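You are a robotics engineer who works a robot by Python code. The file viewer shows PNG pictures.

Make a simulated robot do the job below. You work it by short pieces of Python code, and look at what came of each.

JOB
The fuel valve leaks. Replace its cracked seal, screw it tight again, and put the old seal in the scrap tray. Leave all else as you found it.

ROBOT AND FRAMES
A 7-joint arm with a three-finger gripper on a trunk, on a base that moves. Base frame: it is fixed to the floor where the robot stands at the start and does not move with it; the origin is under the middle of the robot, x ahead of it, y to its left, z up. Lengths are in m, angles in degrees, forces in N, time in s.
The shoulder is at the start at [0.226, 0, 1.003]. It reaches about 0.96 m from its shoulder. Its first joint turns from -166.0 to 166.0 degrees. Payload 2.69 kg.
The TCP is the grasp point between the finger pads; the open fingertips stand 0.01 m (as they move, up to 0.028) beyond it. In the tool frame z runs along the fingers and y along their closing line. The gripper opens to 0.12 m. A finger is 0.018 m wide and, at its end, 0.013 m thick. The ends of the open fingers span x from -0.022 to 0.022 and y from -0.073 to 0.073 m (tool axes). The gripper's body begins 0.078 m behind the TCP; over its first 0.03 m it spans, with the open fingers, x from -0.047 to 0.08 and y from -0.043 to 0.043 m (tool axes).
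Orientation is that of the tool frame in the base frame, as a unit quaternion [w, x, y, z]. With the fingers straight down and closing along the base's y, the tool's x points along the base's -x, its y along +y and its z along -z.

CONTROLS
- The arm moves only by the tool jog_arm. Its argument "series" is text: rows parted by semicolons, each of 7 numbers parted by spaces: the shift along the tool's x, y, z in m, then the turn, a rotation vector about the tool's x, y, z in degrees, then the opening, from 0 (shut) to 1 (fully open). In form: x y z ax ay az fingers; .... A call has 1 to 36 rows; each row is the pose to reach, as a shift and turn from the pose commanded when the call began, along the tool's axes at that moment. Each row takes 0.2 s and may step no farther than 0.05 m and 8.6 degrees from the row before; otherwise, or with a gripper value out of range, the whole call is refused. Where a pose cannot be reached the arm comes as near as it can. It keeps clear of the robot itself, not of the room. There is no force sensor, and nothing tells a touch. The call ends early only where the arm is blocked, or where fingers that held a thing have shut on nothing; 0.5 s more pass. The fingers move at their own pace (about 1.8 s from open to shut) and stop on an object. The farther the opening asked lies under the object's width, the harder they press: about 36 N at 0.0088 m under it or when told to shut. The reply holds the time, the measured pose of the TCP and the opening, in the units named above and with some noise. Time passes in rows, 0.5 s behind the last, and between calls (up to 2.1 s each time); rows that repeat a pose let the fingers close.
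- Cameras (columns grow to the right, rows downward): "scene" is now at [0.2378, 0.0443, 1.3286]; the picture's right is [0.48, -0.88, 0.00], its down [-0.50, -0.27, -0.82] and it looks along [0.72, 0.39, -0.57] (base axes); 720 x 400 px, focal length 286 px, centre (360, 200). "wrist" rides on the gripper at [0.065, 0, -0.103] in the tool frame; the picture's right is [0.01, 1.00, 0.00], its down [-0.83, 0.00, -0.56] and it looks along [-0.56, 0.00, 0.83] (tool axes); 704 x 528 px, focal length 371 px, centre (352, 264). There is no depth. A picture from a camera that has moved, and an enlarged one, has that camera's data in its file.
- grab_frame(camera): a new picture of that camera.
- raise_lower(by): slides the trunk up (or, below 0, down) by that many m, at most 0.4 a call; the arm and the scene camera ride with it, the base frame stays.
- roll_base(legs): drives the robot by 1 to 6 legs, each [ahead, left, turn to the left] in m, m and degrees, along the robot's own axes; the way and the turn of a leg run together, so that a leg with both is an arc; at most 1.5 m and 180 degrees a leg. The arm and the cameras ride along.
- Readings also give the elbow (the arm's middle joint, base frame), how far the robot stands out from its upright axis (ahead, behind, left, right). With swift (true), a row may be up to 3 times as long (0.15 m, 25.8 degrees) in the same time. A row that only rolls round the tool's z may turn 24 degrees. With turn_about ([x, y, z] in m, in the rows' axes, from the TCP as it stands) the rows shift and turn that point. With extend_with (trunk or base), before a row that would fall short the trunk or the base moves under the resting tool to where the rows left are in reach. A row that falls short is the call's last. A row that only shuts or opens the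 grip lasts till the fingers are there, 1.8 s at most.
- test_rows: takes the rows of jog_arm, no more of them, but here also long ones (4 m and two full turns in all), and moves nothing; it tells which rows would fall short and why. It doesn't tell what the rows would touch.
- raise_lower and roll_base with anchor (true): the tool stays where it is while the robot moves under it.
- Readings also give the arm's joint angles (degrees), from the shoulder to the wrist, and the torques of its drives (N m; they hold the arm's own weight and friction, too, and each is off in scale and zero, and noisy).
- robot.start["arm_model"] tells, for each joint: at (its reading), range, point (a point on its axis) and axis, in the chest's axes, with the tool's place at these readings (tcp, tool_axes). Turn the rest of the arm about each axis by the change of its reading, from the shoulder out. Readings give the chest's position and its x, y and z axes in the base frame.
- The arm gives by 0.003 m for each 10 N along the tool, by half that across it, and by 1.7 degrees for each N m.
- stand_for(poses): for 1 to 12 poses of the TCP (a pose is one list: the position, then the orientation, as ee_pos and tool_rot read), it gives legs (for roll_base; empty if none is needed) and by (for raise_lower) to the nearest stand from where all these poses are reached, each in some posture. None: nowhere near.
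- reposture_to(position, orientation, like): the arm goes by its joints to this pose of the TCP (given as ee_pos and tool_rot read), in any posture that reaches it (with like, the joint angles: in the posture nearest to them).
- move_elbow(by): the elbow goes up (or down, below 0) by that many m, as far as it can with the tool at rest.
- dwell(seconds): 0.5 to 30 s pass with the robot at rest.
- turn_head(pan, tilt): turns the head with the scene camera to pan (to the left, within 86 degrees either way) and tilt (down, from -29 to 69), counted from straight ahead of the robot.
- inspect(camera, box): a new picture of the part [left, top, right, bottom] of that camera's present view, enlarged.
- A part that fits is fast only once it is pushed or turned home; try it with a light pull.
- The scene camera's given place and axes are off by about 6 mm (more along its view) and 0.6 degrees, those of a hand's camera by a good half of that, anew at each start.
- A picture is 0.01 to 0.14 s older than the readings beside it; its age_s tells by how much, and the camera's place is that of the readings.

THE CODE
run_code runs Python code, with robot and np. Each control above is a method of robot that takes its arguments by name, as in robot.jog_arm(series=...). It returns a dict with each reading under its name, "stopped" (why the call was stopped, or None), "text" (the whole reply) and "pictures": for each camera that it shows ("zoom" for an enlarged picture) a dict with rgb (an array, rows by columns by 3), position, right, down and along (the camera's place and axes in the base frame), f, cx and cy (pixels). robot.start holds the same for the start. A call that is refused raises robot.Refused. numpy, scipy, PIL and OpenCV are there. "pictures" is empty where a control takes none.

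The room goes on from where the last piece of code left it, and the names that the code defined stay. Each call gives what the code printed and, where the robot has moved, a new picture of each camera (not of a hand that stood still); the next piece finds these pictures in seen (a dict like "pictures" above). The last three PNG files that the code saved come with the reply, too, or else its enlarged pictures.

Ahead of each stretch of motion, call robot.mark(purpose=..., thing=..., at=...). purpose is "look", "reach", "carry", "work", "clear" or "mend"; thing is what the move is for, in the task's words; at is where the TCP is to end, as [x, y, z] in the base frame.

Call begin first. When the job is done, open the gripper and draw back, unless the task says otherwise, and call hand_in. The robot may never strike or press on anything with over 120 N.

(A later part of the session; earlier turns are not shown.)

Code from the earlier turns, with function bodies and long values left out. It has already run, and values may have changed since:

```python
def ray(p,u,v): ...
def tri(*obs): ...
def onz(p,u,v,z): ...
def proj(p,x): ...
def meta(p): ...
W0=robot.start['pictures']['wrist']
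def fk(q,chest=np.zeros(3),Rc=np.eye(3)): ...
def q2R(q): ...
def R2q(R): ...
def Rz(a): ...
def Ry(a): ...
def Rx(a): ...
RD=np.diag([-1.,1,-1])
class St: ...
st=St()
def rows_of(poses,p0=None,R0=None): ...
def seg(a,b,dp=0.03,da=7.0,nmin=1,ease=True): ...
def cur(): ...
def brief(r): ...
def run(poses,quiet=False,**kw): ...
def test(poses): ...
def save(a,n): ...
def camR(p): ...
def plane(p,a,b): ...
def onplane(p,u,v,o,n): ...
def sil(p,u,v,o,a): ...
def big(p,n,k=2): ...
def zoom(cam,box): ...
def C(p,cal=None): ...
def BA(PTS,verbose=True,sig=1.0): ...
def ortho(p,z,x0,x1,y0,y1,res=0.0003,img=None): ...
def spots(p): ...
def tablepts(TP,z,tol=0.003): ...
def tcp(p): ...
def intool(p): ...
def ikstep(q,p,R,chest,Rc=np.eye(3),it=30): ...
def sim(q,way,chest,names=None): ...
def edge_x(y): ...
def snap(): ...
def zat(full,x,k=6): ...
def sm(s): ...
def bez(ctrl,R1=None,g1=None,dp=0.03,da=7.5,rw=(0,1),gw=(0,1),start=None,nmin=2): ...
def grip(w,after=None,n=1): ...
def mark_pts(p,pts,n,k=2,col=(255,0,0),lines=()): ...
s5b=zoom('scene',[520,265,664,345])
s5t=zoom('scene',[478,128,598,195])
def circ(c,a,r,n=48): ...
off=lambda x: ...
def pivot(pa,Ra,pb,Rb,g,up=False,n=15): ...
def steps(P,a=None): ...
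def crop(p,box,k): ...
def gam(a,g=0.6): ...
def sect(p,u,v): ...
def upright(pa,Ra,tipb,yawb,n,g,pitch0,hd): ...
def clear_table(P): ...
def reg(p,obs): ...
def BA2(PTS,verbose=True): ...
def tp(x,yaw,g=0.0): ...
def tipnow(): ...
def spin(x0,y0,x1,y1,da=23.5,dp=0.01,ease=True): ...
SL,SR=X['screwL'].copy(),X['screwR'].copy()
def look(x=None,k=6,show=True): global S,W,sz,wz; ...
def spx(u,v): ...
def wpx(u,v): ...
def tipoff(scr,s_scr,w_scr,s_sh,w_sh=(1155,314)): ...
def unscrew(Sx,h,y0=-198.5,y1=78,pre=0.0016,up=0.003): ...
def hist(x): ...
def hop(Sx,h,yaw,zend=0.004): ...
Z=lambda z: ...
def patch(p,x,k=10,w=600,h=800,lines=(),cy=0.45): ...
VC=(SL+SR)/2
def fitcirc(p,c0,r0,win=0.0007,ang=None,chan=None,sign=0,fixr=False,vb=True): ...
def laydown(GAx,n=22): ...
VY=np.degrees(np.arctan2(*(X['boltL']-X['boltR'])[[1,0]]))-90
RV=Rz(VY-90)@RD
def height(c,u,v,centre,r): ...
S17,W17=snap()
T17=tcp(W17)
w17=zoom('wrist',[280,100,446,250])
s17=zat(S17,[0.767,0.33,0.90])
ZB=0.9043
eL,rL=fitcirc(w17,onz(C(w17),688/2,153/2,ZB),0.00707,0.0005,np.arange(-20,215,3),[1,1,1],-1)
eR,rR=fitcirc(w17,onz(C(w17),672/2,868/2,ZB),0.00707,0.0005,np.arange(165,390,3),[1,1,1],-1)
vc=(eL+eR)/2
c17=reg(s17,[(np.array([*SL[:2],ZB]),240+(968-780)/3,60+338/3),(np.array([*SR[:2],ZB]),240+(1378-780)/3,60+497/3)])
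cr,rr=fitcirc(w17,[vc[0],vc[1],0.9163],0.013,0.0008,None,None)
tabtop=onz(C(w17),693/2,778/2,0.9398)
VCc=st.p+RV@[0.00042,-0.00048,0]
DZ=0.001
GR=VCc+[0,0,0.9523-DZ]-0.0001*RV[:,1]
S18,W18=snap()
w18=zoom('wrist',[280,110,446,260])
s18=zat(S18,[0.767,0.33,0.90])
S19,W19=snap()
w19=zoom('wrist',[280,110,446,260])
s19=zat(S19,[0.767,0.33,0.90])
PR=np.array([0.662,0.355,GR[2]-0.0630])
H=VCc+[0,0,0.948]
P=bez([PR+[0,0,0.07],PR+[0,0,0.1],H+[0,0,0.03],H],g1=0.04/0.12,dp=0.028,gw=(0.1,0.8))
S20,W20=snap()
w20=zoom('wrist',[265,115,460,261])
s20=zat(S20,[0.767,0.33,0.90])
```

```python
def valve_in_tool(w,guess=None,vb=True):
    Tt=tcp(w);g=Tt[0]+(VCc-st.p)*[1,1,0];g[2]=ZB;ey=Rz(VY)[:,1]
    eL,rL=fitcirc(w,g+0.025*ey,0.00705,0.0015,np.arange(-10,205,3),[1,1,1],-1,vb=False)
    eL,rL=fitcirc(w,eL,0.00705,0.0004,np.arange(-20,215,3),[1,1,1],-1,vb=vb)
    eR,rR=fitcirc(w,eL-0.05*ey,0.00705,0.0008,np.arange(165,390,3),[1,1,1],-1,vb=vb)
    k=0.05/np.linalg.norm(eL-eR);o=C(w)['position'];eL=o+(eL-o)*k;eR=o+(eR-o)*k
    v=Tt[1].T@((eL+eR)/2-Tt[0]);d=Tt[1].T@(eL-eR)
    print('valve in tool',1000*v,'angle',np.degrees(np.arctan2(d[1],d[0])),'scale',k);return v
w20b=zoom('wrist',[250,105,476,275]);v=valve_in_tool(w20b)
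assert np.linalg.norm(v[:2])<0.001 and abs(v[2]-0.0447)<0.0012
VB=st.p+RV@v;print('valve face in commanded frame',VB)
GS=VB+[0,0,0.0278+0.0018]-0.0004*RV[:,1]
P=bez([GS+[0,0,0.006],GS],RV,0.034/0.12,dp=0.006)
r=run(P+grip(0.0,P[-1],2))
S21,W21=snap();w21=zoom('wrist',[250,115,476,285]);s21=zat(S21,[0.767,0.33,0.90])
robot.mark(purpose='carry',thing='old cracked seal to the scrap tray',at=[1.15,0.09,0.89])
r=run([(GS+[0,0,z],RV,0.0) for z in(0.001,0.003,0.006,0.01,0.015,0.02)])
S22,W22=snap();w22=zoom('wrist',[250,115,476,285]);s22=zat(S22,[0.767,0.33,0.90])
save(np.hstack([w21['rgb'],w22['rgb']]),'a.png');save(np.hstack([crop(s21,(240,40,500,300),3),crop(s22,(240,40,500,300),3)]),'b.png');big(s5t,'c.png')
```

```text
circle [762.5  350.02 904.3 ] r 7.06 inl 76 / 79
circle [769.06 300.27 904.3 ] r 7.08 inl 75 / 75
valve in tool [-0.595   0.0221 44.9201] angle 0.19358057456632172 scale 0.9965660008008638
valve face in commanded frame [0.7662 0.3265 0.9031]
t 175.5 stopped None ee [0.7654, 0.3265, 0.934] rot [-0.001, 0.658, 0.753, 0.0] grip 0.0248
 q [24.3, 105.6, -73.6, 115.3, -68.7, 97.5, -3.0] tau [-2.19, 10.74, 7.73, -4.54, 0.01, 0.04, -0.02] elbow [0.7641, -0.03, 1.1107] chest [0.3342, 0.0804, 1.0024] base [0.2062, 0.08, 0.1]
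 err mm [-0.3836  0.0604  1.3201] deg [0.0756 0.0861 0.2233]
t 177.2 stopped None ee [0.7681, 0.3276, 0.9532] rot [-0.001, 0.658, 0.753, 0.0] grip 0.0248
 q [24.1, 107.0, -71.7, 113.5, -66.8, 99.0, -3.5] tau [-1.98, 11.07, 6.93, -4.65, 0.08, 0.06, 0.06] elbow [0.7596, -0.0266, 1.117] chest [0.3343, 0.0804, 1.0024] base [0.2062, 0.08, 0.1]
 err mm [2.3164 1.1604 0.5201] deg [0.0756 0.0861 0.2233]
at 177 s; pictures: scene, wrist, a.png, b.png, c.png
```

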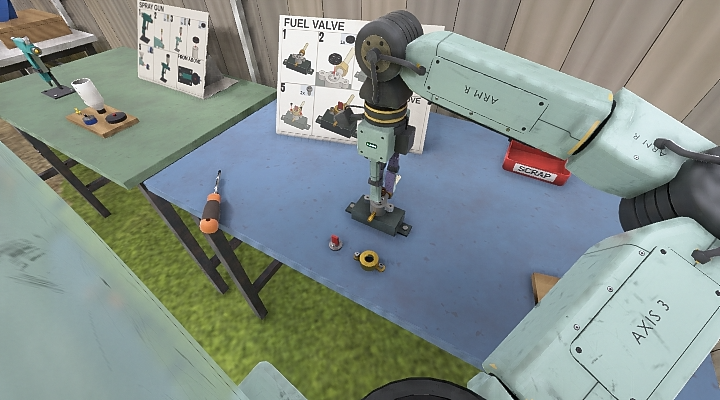

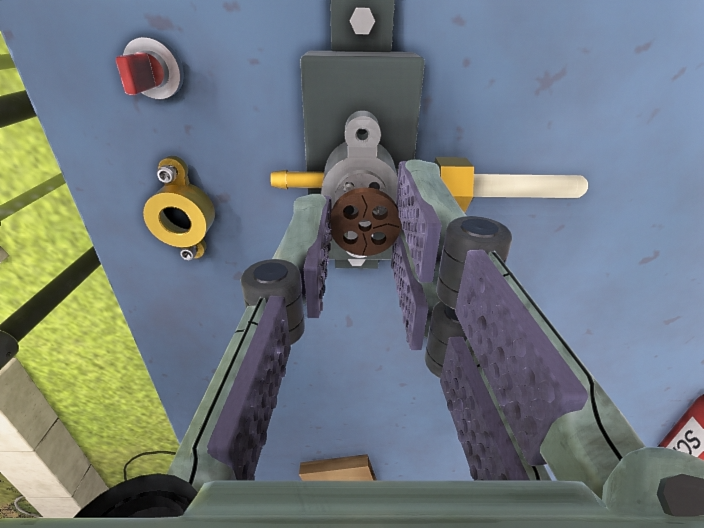

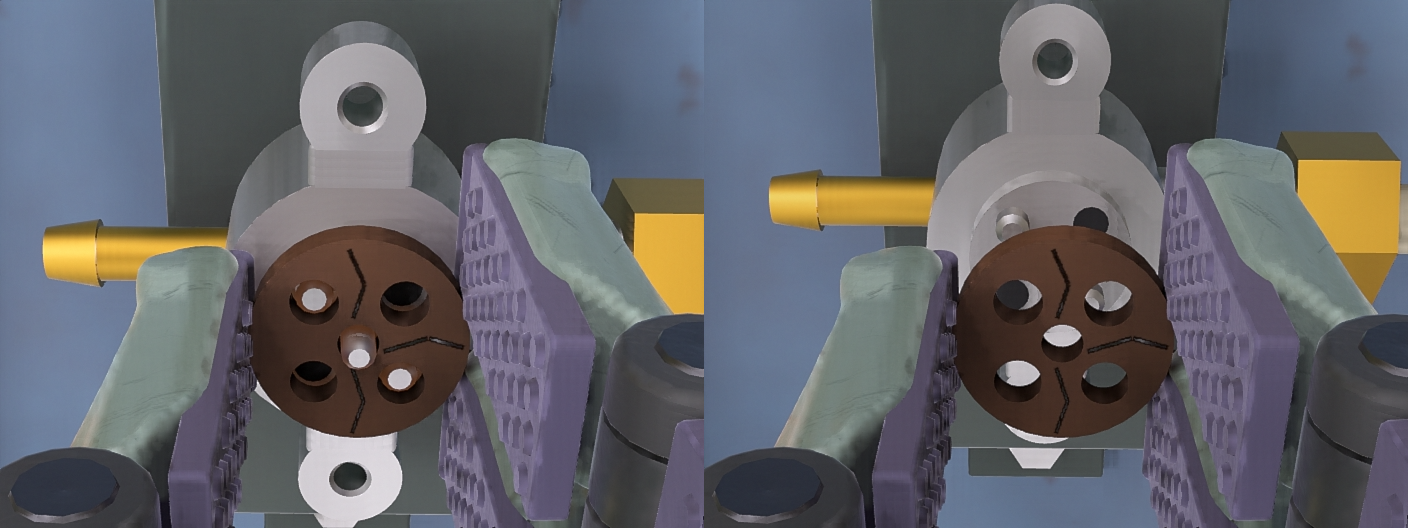

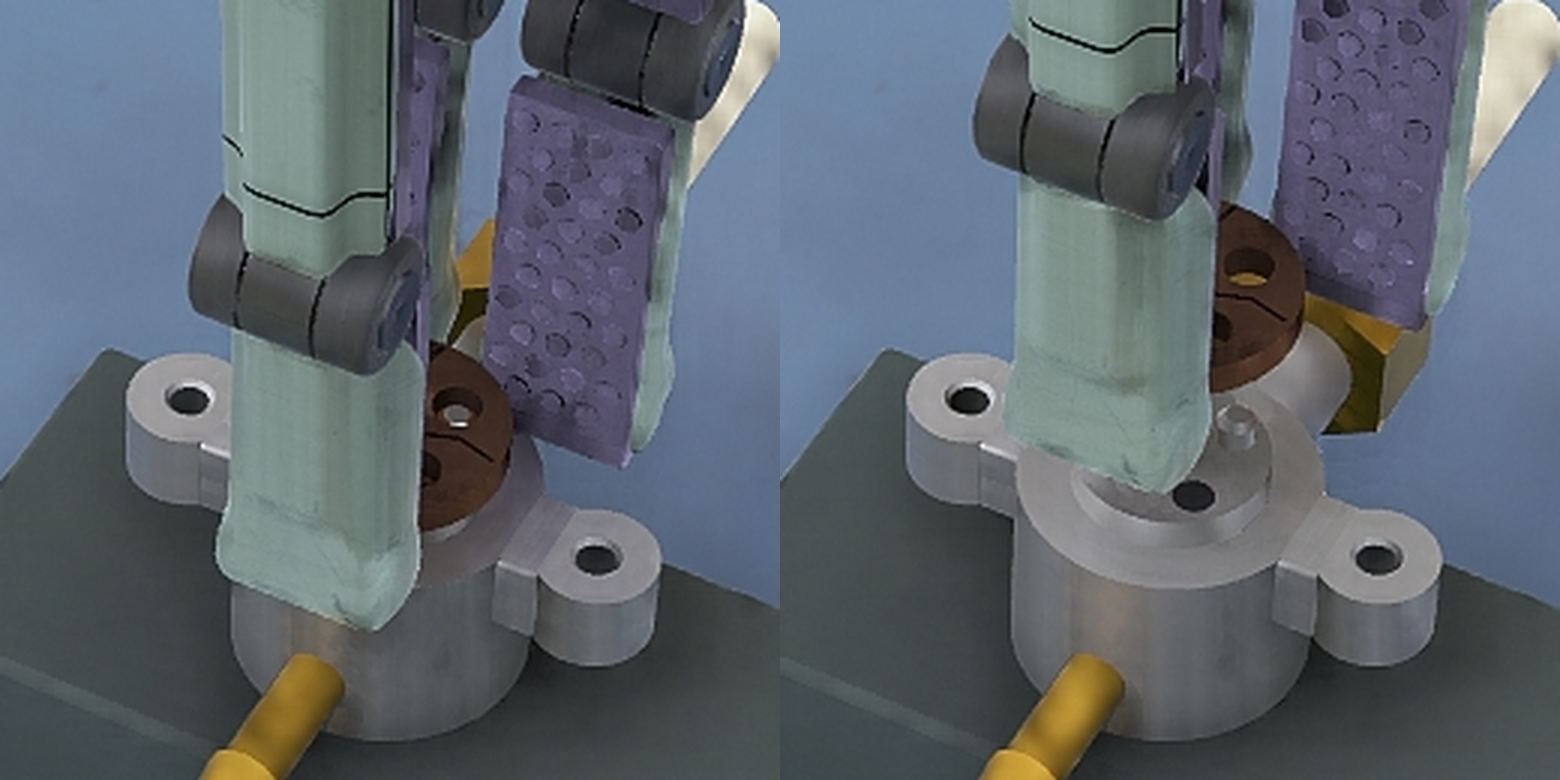

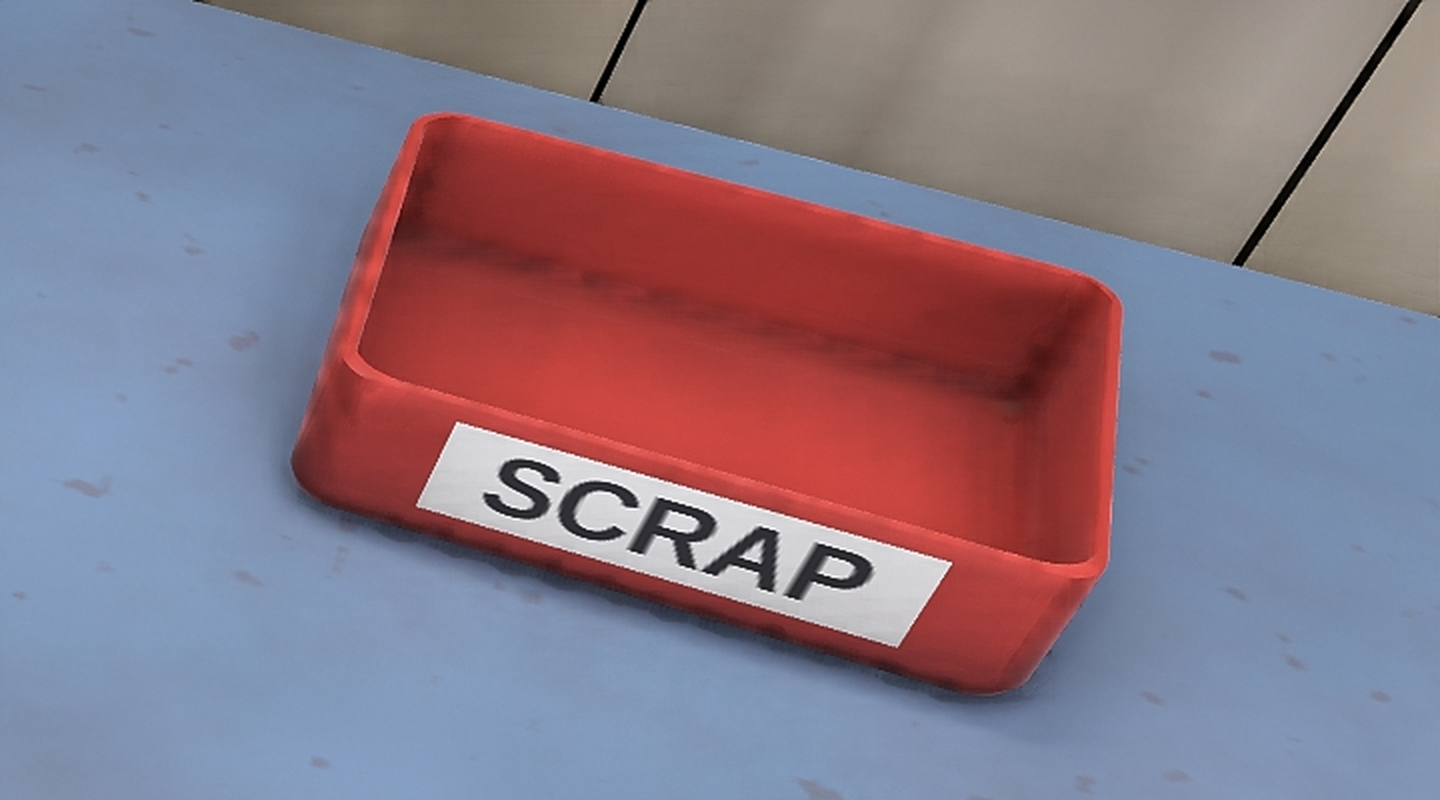

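```python
ct=C(s5t)
bl=onz(ct,283/2,490/2,0.849);br=onz(ct,1020/2,708/2,0.849);print(bl,br)
for z in(0.88,0.885,0.89): print(z,[onz(ct,u/2,v/2,z) for u,v in((337,366),(1107,586),(1125,280),(418,103))])
print('table back',onz(ct,600/2,103/2,0.849),onz(ct,1240/2,266/2,0.849))
cb=C(s5b)
ns,e=tri((cb,429/2,272/2),(C(W0),149.6,420.3),(C(W17),341.5,471.5));print(ns,e)
print('board',tri((cb,196/2,449/2),(C(W0),158,396.2),(C(W17),304,453)))
hs=[onz(cb,u/2,v/2,ns[2]) for u,v in((381,244),(443,240),(479,300),(416,305))];cc=np.mean(hs,0);print(cc,[(round(np.degrees(np.arctan2(*(h-cc)[[1,0]]))%90,1),round(1000*np.linalg.norm(h-cc),1)) for h in hs])
```

```text
[1.0898 0.1674 0.849 ] [1.1085 0.0289 0.849 ]
0.88 [array([1.0922, 0.1681, 0.88  ]), array([1.1103, 0.0284, 0.88  ]), array([1.2206, 0.0432, 0.88  ]), array([1.2001, 0.183 , 0.88  ])]
0.885 [array([1.0846, 0.1675, 0.885 ]), array([1.1024, 0.0295, 0.885 ]), array([1.2114, 0.0441, 0.885 ]), array([1.1912, 0.1823, 0.885 ])]
0.89 [array([1.0769, 0.167 , 0.89  ]), array([1.0946, 0.0306, 0.89  ]), array([1.2023, 0.045 , 0.89  ]), array([1.1824, 0.1816, 0.89  ])]
table back [1.2811 0.1521 0.849 ] [1.2985 0.0176 0.849 ]
[ 0.8023 -0.017   0.8675] [0.0016, 0.0019, 0.0028]
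board (array([0.7578, 0.0033, 0.8581]), [0.0013, 0.0007, 0.0011])
[ 0.8044 -0.017   0.8675] [(np.float64(85.2), np.float64(7.5)), (np.float64(84.9), np.float64(7.6)), (np.float64(85.9), np.float64(7.5)), (np.float64(85.0), np.float64(7.7))]
at 177 s; pictures: none, as the robot has not moved
```

```python
PT=np.array([1.147,0.103,0.889]);RT=Ry(-12)@Rz(-75)@RD
P=bez([st.p+[0.02,-0.04,0.04],PT+[-0.08,0,0.12],PT+[-0.008,0,0.08],PT],RT,dp=0.042,rw=(0.1,0.8))
print(len(P),[np.round(p,3).tolist() for p,_,_ in P[-7:]])
r=robot.test_rows(series=rows_of(P));print(r['text'])
if 'every row' in r['text']:
    r=run(P)
    S23,W23=snap();s23=zoom('scene',[478,128,598,195]);s23v=zat(S23,[0.767,0.33,0.90]);save(np.hstack([s23['rgb'],s23v['rgb']]),'a.png')
```

```text
22 [[1.118, 0.109, 0.946], [1.129, 0.106, 0.935], [1.137, 0.104, 0.924], [1.142, 0.103, 0.913], [1.145, 0.103, 0.903], [1.146, 0.103, 0.895], [1.147, 0.103, 0.889]]
every row is in reach
t 181.9 stopped None ee [1.1477, 0.1041, 0.89] rot [0.084, 0.604, 0.79, 0.063] grip 0.0254
 q [25.1, 98.6, -85.0, 53.5, -91.9, 88.7, -76.4] tau [-1.51, 19.35, 6.26, -1.77, -0.23, -0.31, 0.03] elbow [0.7725, -0.0396, 1.0588] chest [0.3343, 0.0804, 1.0025] base [0.2062, 0.08, 0.1]
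 err mm [0.7 1.1 1. ] deg [-0.1524 -0.054   0.184 ]
at 182 s; pictures: scene, wrist, a.png
```

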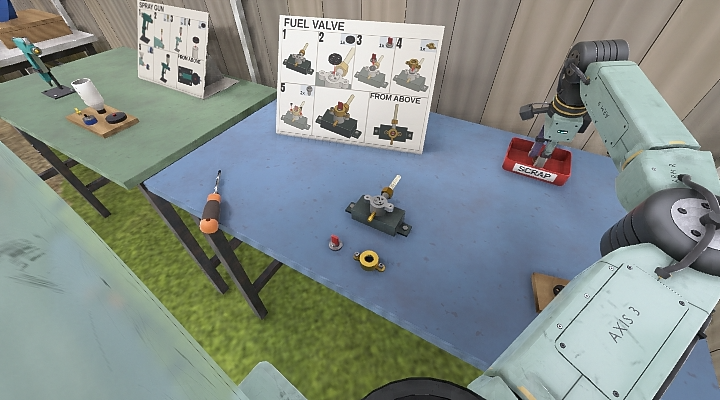

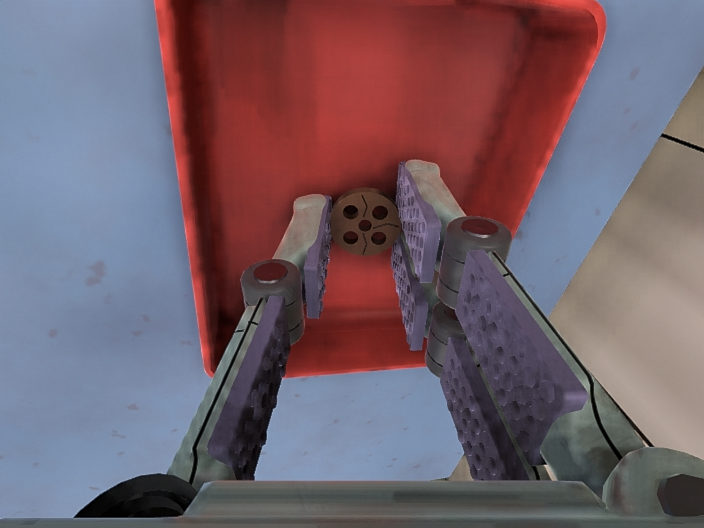

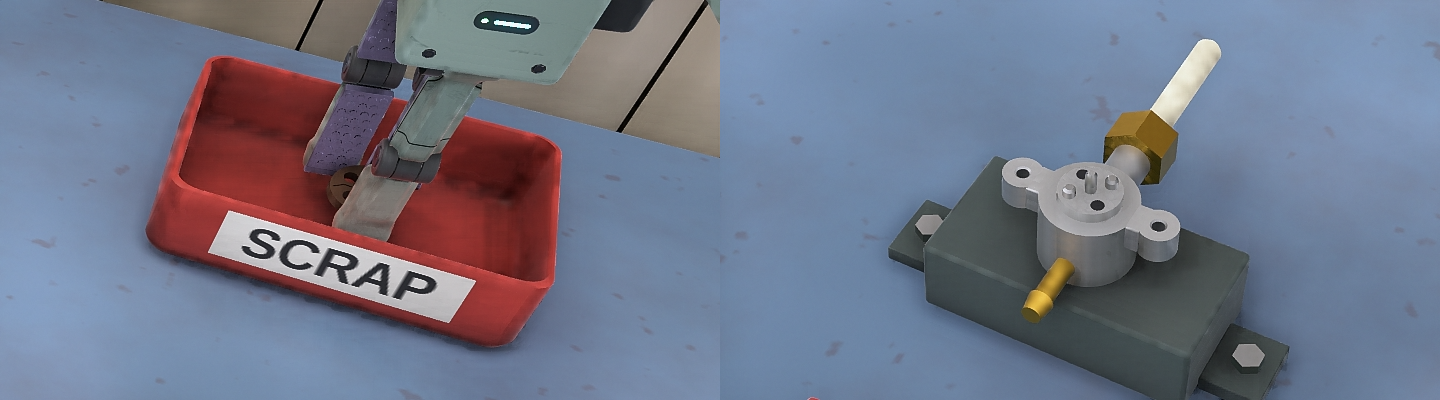

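```python
PT2=PT+[0,0,-0.002];RN=Rz(-49.8)@RD;H=np.array([0.8025,-0.0165,0.916])
robot.mark(purpose='clear',thing='old cracked seal',at=PT2.tolist())
r=run([(PT2,RT,0.0),(PT2,RT,0.034/0.12)],quiet=True)
robot.mark(purpose='reach',thing='new seal',at=[0.8025,-0.0165,0.891])
P=bez([PT+[-0.01,0,0.09],PT+[-0.08,-0.03,0.11],H+[0.02,0,0.06],H],RN,0.04/0.12,dp=0.042,rw=(0.15,0.9))
r=run(P)
S24,W24=snap();T24=tcp(W24);w24=zoom('wrist',[290,140,436,250]);s24=zat(S24,[0.8025,-0.0165,0.87]);s24t=zoom('scene',[478,128,598,195])
big(w24,'a.png');save(np.hstack([s24['rgb'],s24t['rgb']]),'b.png')
```

```text
t 186.5 stopped None ee [0.8018, -0.0158, 0.9171] rot [0.002, 0.42, 0.907, 0.001] grip 0.0393
 q [79.1, 103.8, -72.8, 122.7, -69.2, 96.4, -83.3] tau [-1.79, 9.82, 6.98, -5.19, 0.02, 0.02, 0.02] elbow [0.533, -0.2543, 1.0984] chest [0.3343, 0.0804, 1.0026] base [0.2062, 0.08, 0.1]
 err mm [-0.7  0.7  1.1] deg [ 0.0074 -0.2562  0.1056]
at 187 s; pictures: scene, wrist, a.png, b.png
```

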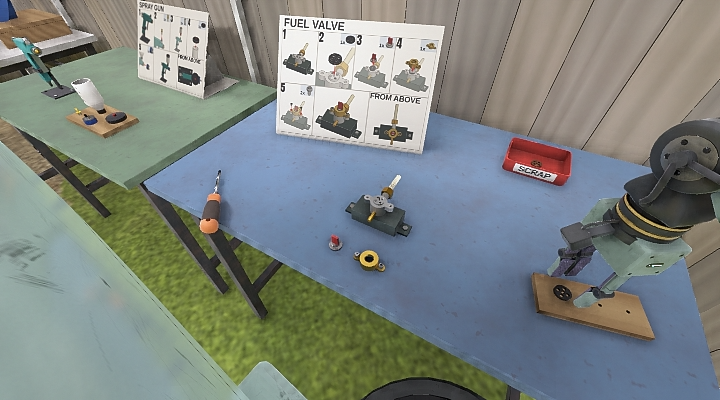

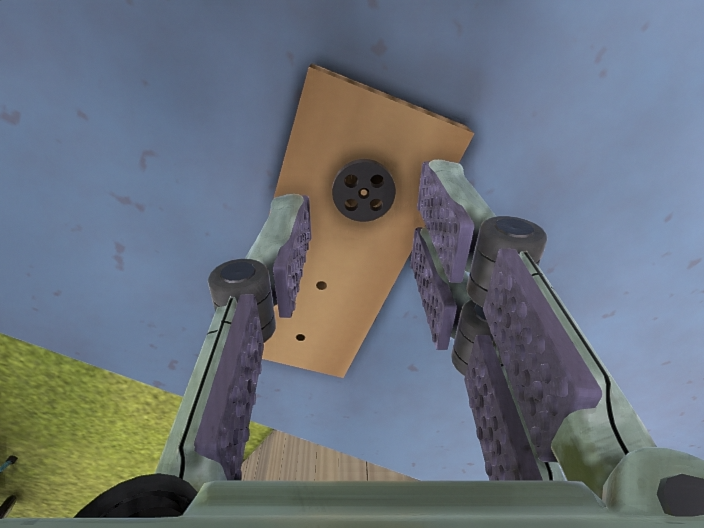

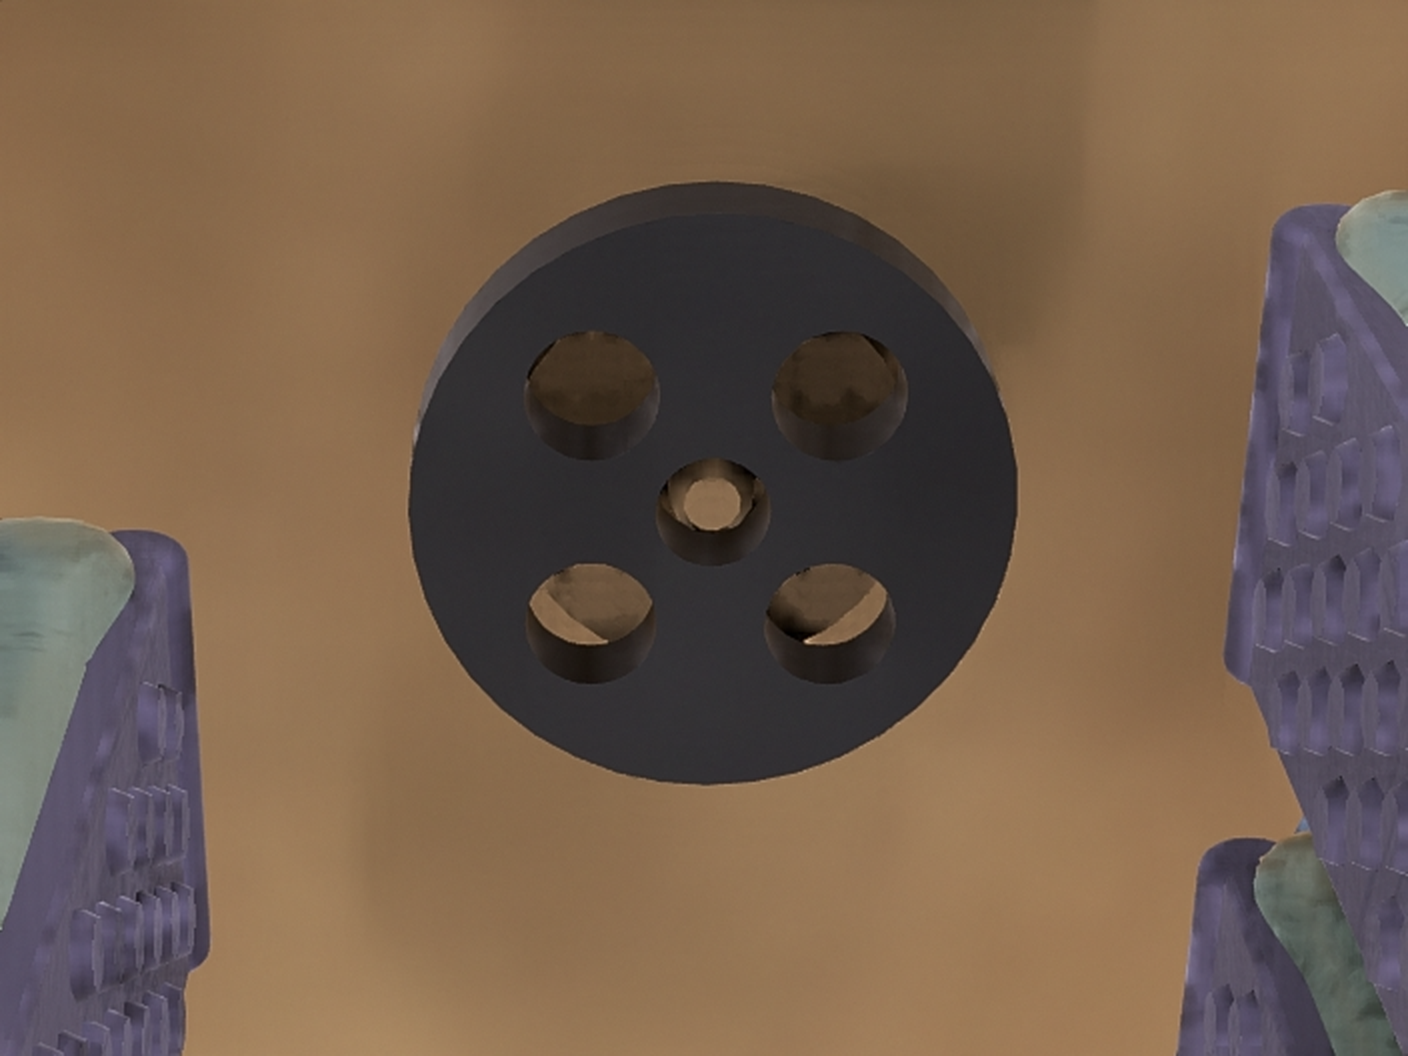

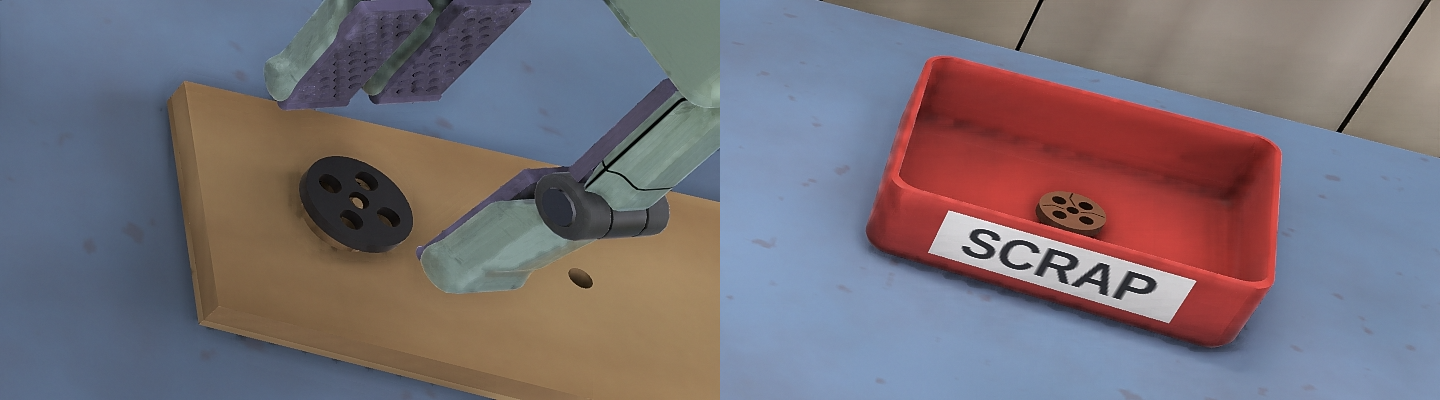

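```python
def toolcam(w):
    """camera in a frame: x=tool x, y=-tool y, z=-tool z (so 'up' is up)"""
    q=intool(w);F=np.diag([1.,-1,-1])
    for k in('position','right','down','along'): q[k]=F@q[k]
    return q
def seal_fit(w,c0,r=0.013,dark=True):
    q=toolcam(w)
    c,rr=fitcirc(q,c0,r,0.0012,np.arange(95,266,2),None,vb=False);c,rr=fitcirc(q,c,rr,0.0004,np.arange(90,271,2),None)
    hs=[]
    for a in(45,135,225,315):
        h,_=fitcirc(q,c+0.0075*Rz(a)[:,0],0.0029,0.0005,None,[1,1,1],1 if not dark else 0) if not dark else fitcirc(q,c+0.0075*Rz(a)[:,0],0.0029,0.0004,None,None)
        hs.append(h)
    hs=np.array(hs);m=hs.mean(0);rad=np.linalg.norm(hs-m,axis=1).mean();an=np.mean([(np.degrees(np.arctan2(*(h-m)[[1,0]]))%90)-45 for h in hs])
    print('holes centre',1000*m,'rad',1000*rad,'angle (ccw from above)',an);return m,rad,an,rr,q
q=toolcam(w20);m0,rad0,an0,rr0,_=seal_fit(w20,onz(q,703/2,681/2,-0.0369))
q=toolcam(w24);m1,rad1,an1,rr1,_=seal_fit(w24,onz(q,713/2,513/2,-0.049))
for k in(rad0/rad1,rr0/rr1,0.0075/rad1): print(k,1000*(q['position']+(m1-q['position'])*k))
x,e=tri((C(w24),713/2,513/2),(C(s24),360,200.5));print(1000*T24[1].T@(x-T24[0]),e,x)
x,e=tri((C(W24),308.5,68),(C(s24),216,293));print('board top',1000*T24[1].T@(x-T24[0]),e,x)
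```

```text
circle [ -0.57  -0.   -36.9 ] r 12.99 inl 91 / 91
circle [  4.67   5.2  -36.9 ] r 2.83 inl 91 / 120
circle [ -5.76   5.22 -36.9 ] r 2.83 inl 113 / 120
circle [ -5.77  -5.18 -36.9 ] r 2.84 inl 97 / 120
circle [  4.62  -5.21 -36.9 ] r 2.83 inl 120 / 120
holes centre [ -0.5621   0.0056 -36.9   ] rad 7.359881970113278 angle (ccw from above) -0.1419297022572774
circle [  1.17  -0.93 -49.  ] r 13.5 inl 91 / 91
circle [  6.52   4.45 -49.  ] r 2.93 inl 83 / 120
circle [ -4.26   4.43 -49.  ] r 2.96 inl 90 / 120
circle [ -4.19  -6.37 -49.  ] r 2.95 inl 100 / 120
circle [  6.59  -6.31 -49.  ] r 2.96 inl 108 / 120
holes centre [  1.1658  -0.9515 -49.    ] rad 7.62549362275707 angle (ccw from above) 0.2820703917555196
0.9651679398365614 [  3.349   -0.732  -43.8331]
0.9619990229110894 [  3.5476  -0.7121 -43.3631]
0.9835428853572764 [  2.1973  -0.8478 -46.5588]
[ 2.1463  0.0699 44.55  ] [0.0011, 0.0011] [ 0.8006 -0.0149  0.8718]
board top [ 48.367  -20.125   51.5426] [0.0002, 0.0002] [0.7553 0.0073 0.8646]
at 187 s; pictures: none, as the robot has not moved
```

```python
NS=st.p+RN@[0.0035,0.00071,0.04345];RN2=Rz(-49.5)@RD
GN=NS+[0,0,0.022]-0.0005*RN[:,1]
P=bez([GN+[0,0,0.013],GN+[0,0,0.008],GN],RN2,0.034/0.12,dp=0.007)
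r=run(P+grip(0.0,P[-1],2))
w25=zoom('wrist',[250,115,476,285])
robot.mark(purpose='carry',thing='new seal',at=GS.tolist())
r=run([(GN+[0,0,z],RN2,0.0) for z in(0.001,0.003,0.006,0.011)])
w26=zoom('wrist',[250,115,476,285]);s26=zat(S24,[0.8025,-0.0165,0.87])
save(np.hstack([w25['rgb'],w26['rgb']]),'a.png');big(s26,'b.png')
```

```text
t 188.7 stopped None ee [0.8012, -0.0125, 0.8948] rot [0.001, 0.417, 0.909, -0.001] grip 0.0245
 q [78.9, 102.4, -75.3, 124.4, -71.5, 94.8, -82.8] tau [-1.84, 10.28, 7.28, -4.62, 0.0, 0.07, 0.0] elbow [0.5337, -0.2569, 1.0897] chest [0.3342, 0.0804, 1.0026] base [0.2062, 0.08, 0.1]
 err mm [0.7987 1.1912 0.25  ] deg [-0.152  -0.0561  0.2138]
t 189.9 stopped None ee [0.8008, -0.013, 0.9059] rot [0.001, 0.417, 0.909, -0.001] grip 0.0245
 q [78.9, 103.1, -73.9, 123.8, -70.3, 95.6, -83.0] tau [-1.75, 10.64, 7.25, -5.12, 0.12, 0.14, -0.01] elbow [0.5375, -0.2542, 1.0952] chest [0.3342, 0.0804, 1.0026] base [0.2062, 0.08, 0.1]
 err mm [0.3987 0.6912 0.35  ] deg [-0.152  -0.0561  0.2138]
at 190 s; pictures: scene, wrist, a.png, b.png
```

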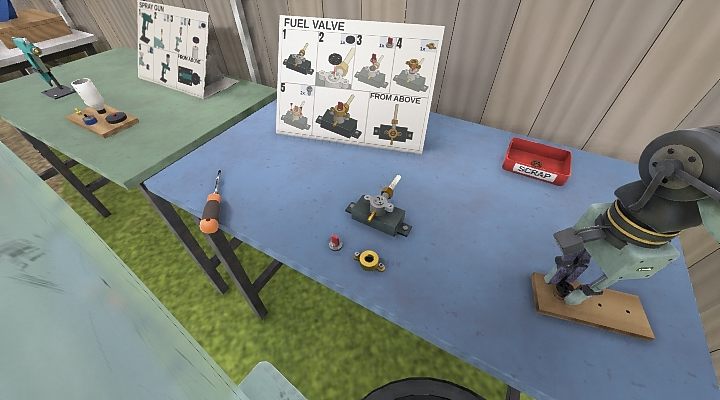

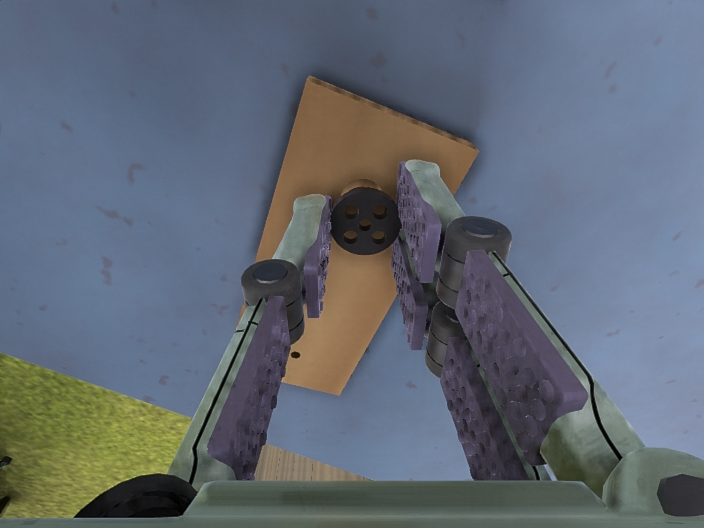

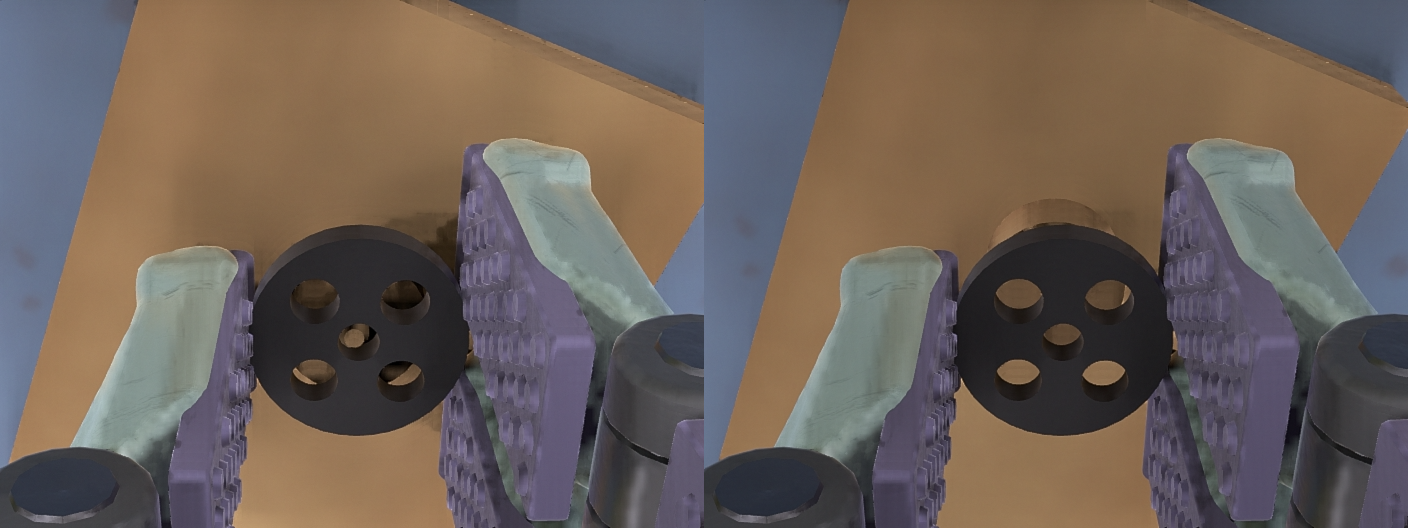

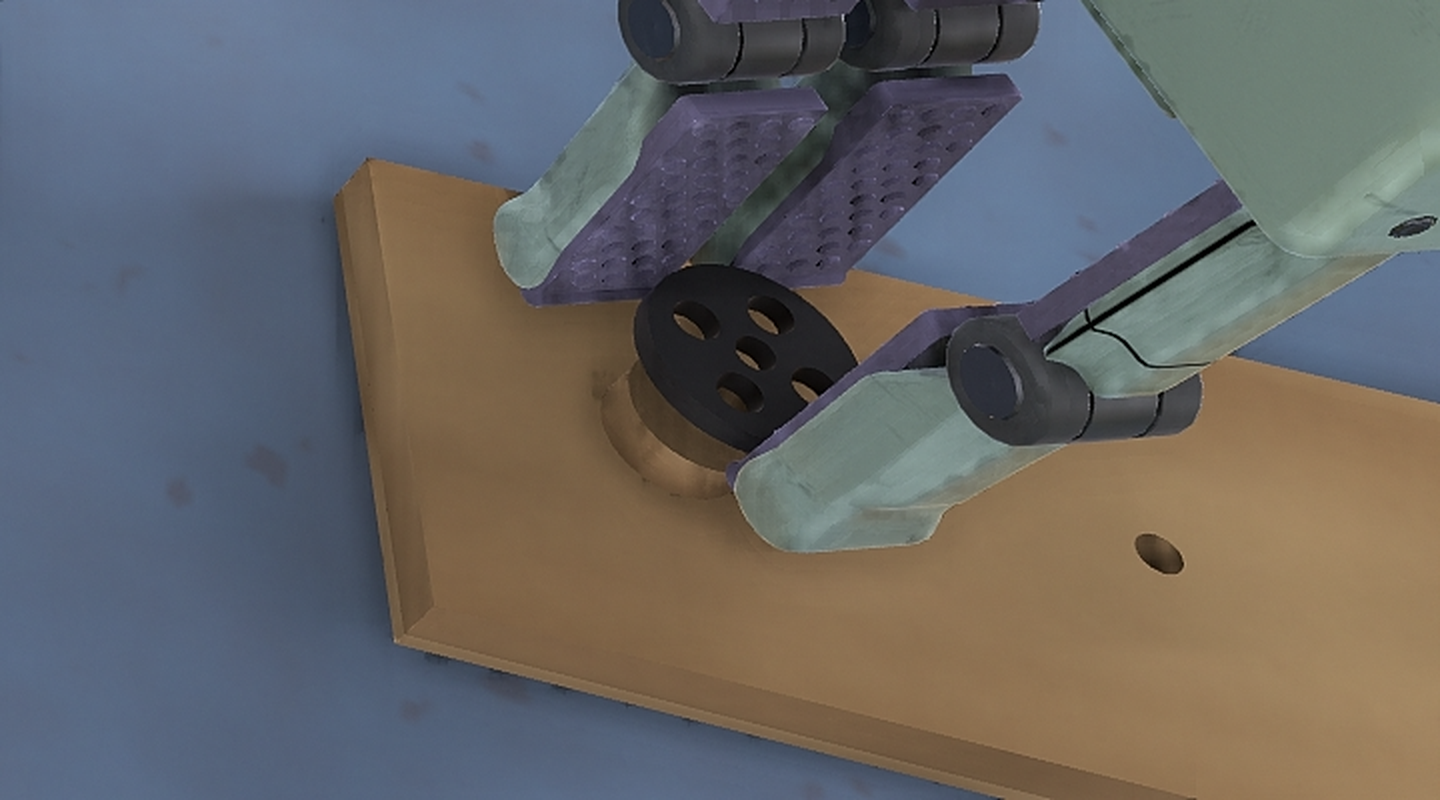

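```python
H=GS+[0,0,0.0115]-0.0002*RV[:,1]
P=bez([st.p+[0,0.02,0.06],H+[0,-0.10,0.05],H+[0,0,0.035],H],RV,dp=0.04,rw=(0.05,0.8))
r=run(P)
S27,W27=snap();w27=zoom('wrist',[265,110,460,256]);s27=zat(S27,[0.767,0.33,0.90])
q=toolcam(w27);zf=VB[2]-st.p[2]
eL,_=fitcirc(q,[0.025,0,zf],0.00704,0.0015,np.arange(-110,111,3),[1,1,1],-1)
m,rad,an,rr,_=seal_fit(w27,[0,-0.0006,-0.022])
print('bodyedge');fitcirc(q,eL-[0.025,0,0],0.017,0.0006,list(range(25,62,2))+list(range(-55,-24,2)),None,fixr=True)
big(w27,'a.png');save(crop(s27,(240,40,500,300),4),'b.png')
```

```text
t 193.7 stopped None ee [0.7661, 0.3253, 0.9455] rot [0.001, 0.658, 0.753, 0.002] grip 0.0245
 q [26.0, 111.5, -75.4, 114.7, -64.5, 93.3, -5.3] tau [-1.51, 10.43, 7.19, -4.92, 0.12, -0.01, -0.04] elbow [0.7501, -0.0326, 1.1463] chest [0.3342, 0.0804, 1.0027] base [0.2062, 0.08, 0.1]
 err mm [ 0.5147 -1.1136  1.3201] deg [ 0.0967 -0.2373  0.2233]
circle [ 25.65  -0.82 -41.1 ] r 7.05 inl 68 / 74
circle [  0.09  -0.62 -22.  ] r 13.08 inl 80 / 91
circle [  5.33   4.66 -22.  ] r 2.88 inl 110 / 120
circle [ -5.09   4.69 -22.  ] r 2.87 inl 99 / 120
circle [ -5.17  -5.81 -22.  ] r 2.88 inl 97 / 120
circle [  5.27  -5.81 -22.  ] r 2.87 inl 108 / 120
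holes centre [  0.0841  -0.5687 -22.    ] rad 7.395232365353078 angle (ccw from above) -0.23582298660594603
bodyedge
circle [  0.63  -0.71 -41.1 ] r 17.0 inl 31 / 35
at 194 s; pictures: scene, wrist, a.png, b.png
```

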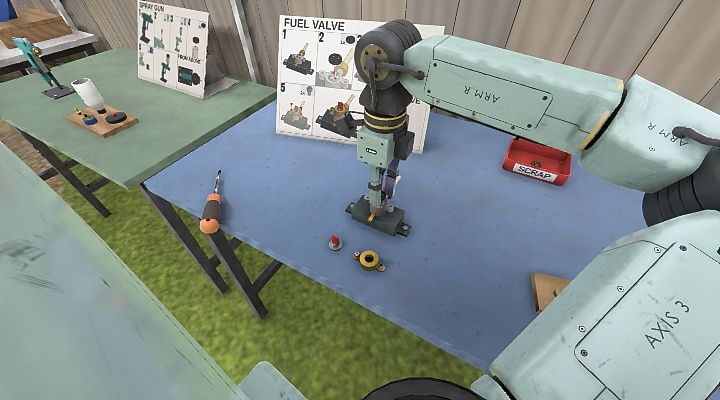

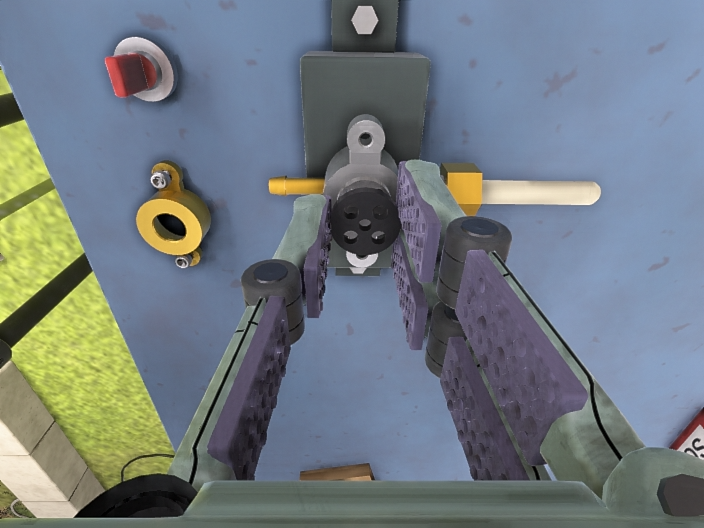

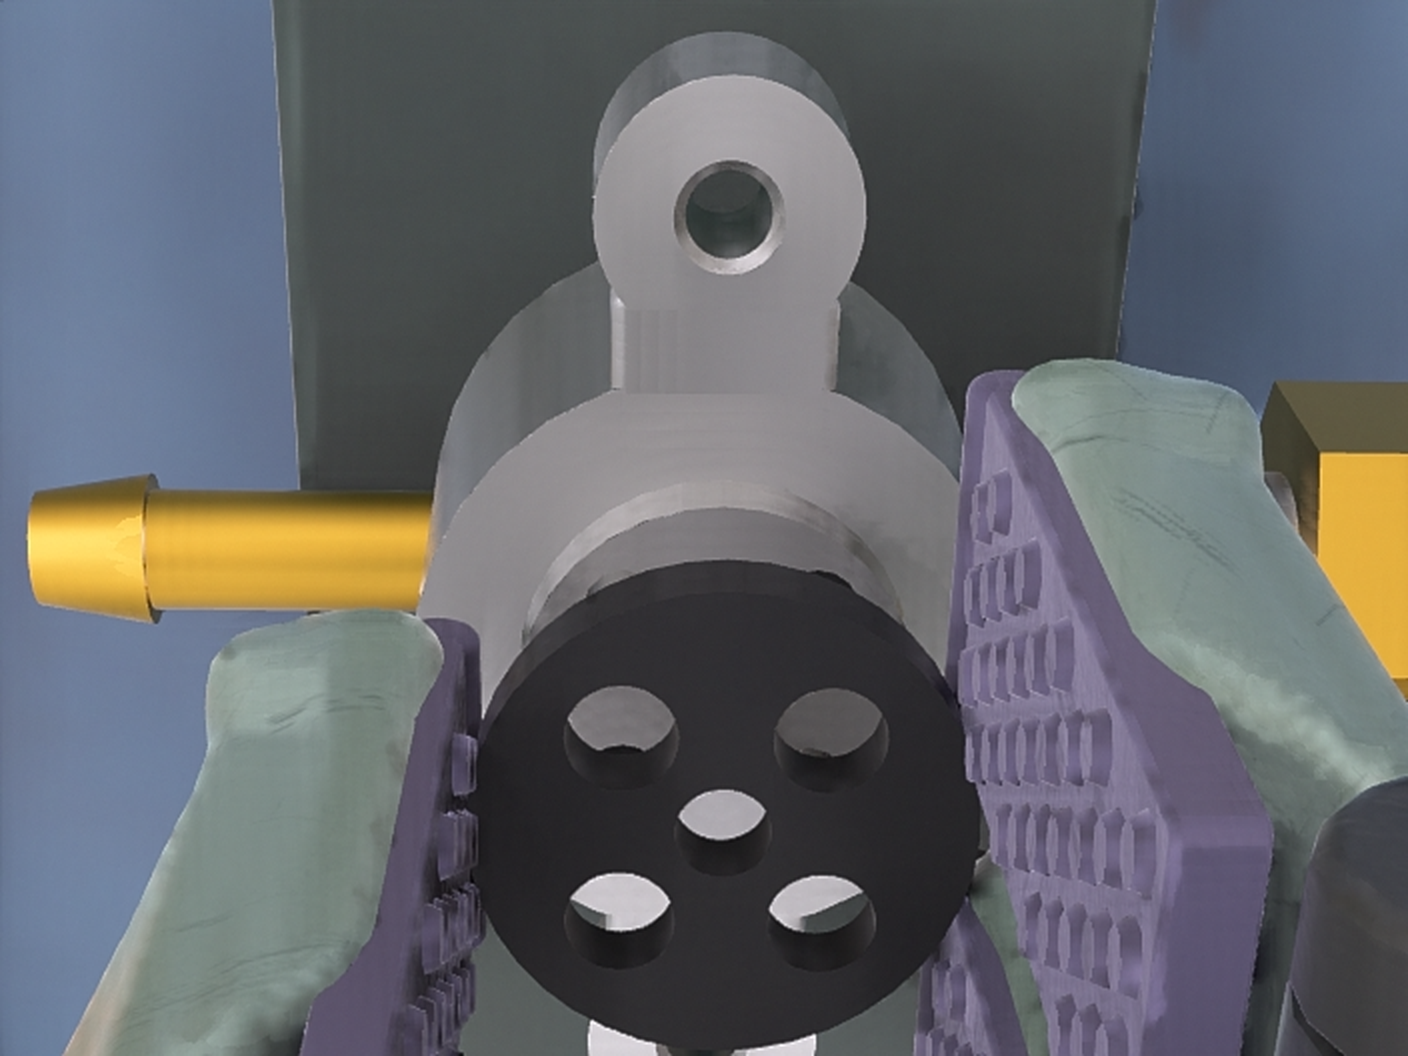

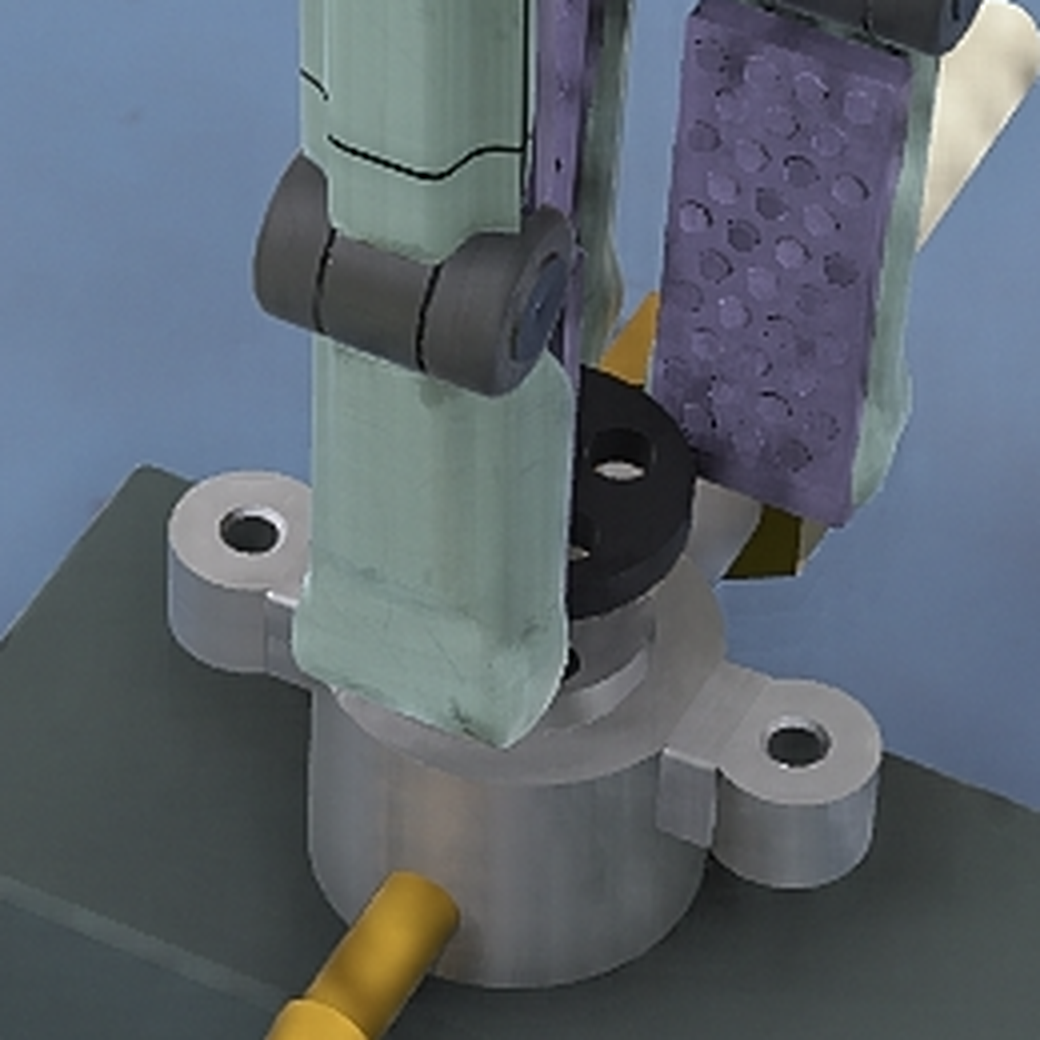

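```python
GS2=H+RV@[0.00027,0.00018,0.0117]
robot.mark(purpose='work',thing='new seal',at=GS2.tolist())
r=run([(GS2+[0,0,z],RV,0.0) for z in(0.0095,0.0075,0.0058,0.004,0.0025,0.001,-0.0005,-0.002,-0.003)])
S28,W28=snap();w28=zoom('wrist',[250,115,476,285]);s28=zat(S28,[0.767,0.33,0.90])
save(np.hstack([w21['rgb'],gam(w28['rgb'],0.8)]),'a.png');save(np.hstack([crop(s21,(240,40,500,300),3),crop(s28,(240,40,500,300),3)]),'b.png')
v=valve_in_tool(w28);m,rad,an,rr,_=seal_fit(w28,[0,-0.0006,-0.022])
```

```text
t 195.7 stopped None ee [0.7661, 0.3262, 0.9338] rot [0.0, 0.658, 0.753, 0.001] grip 0.0245
 q [25.9, 110.8, -76.6, 115.4, -65.7, 92.3, -5.1] tau [-2.48, 9.03, 4.45, -4.05, -0.1, -0.14, 0.03] elbow [0.7527, -0.0339, 1.1376] chest [0.334, 0.0802, 1.0029] base [0.2062, 0.08, 0.1]
 err mm [ 0.3713 -0.5047  4.3201] deg [ 0.0861 -0.0756  0.2233]
circle [762.89 351.54 904.3 ] r 7.03 inl 79 / 79
circle [769.37 302.03 904.3 ] r 7.03 inl 68 / 75
valve in tool [ 0.645   0.2197 29.3569] angle 0.2557161766329002 scale 1.0012685609303227
circle [  0.06  -0.65 -22.  ] r 13.07 inl 81 / 91
circle [  5.29   4.64 -22.  ] r 2.89 inl 82 / 120
circle [ -5.16   4.62 -22.  ] r 2.85 inl 105 / 120
circle [ -5.2   -5.84 -22.  ] r 2.86 inl 90 / 120
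circle [  5.26  -5.85 -22.  ] r 2.85 inl 101 / 120
holes centre [  0.0459  -0.6087 -22.    ] rad 7.397858279942567 angle (ccw from above) -0.0980552831850332
at 196 s; pictures: scene, wrist, a.png, b.png
```

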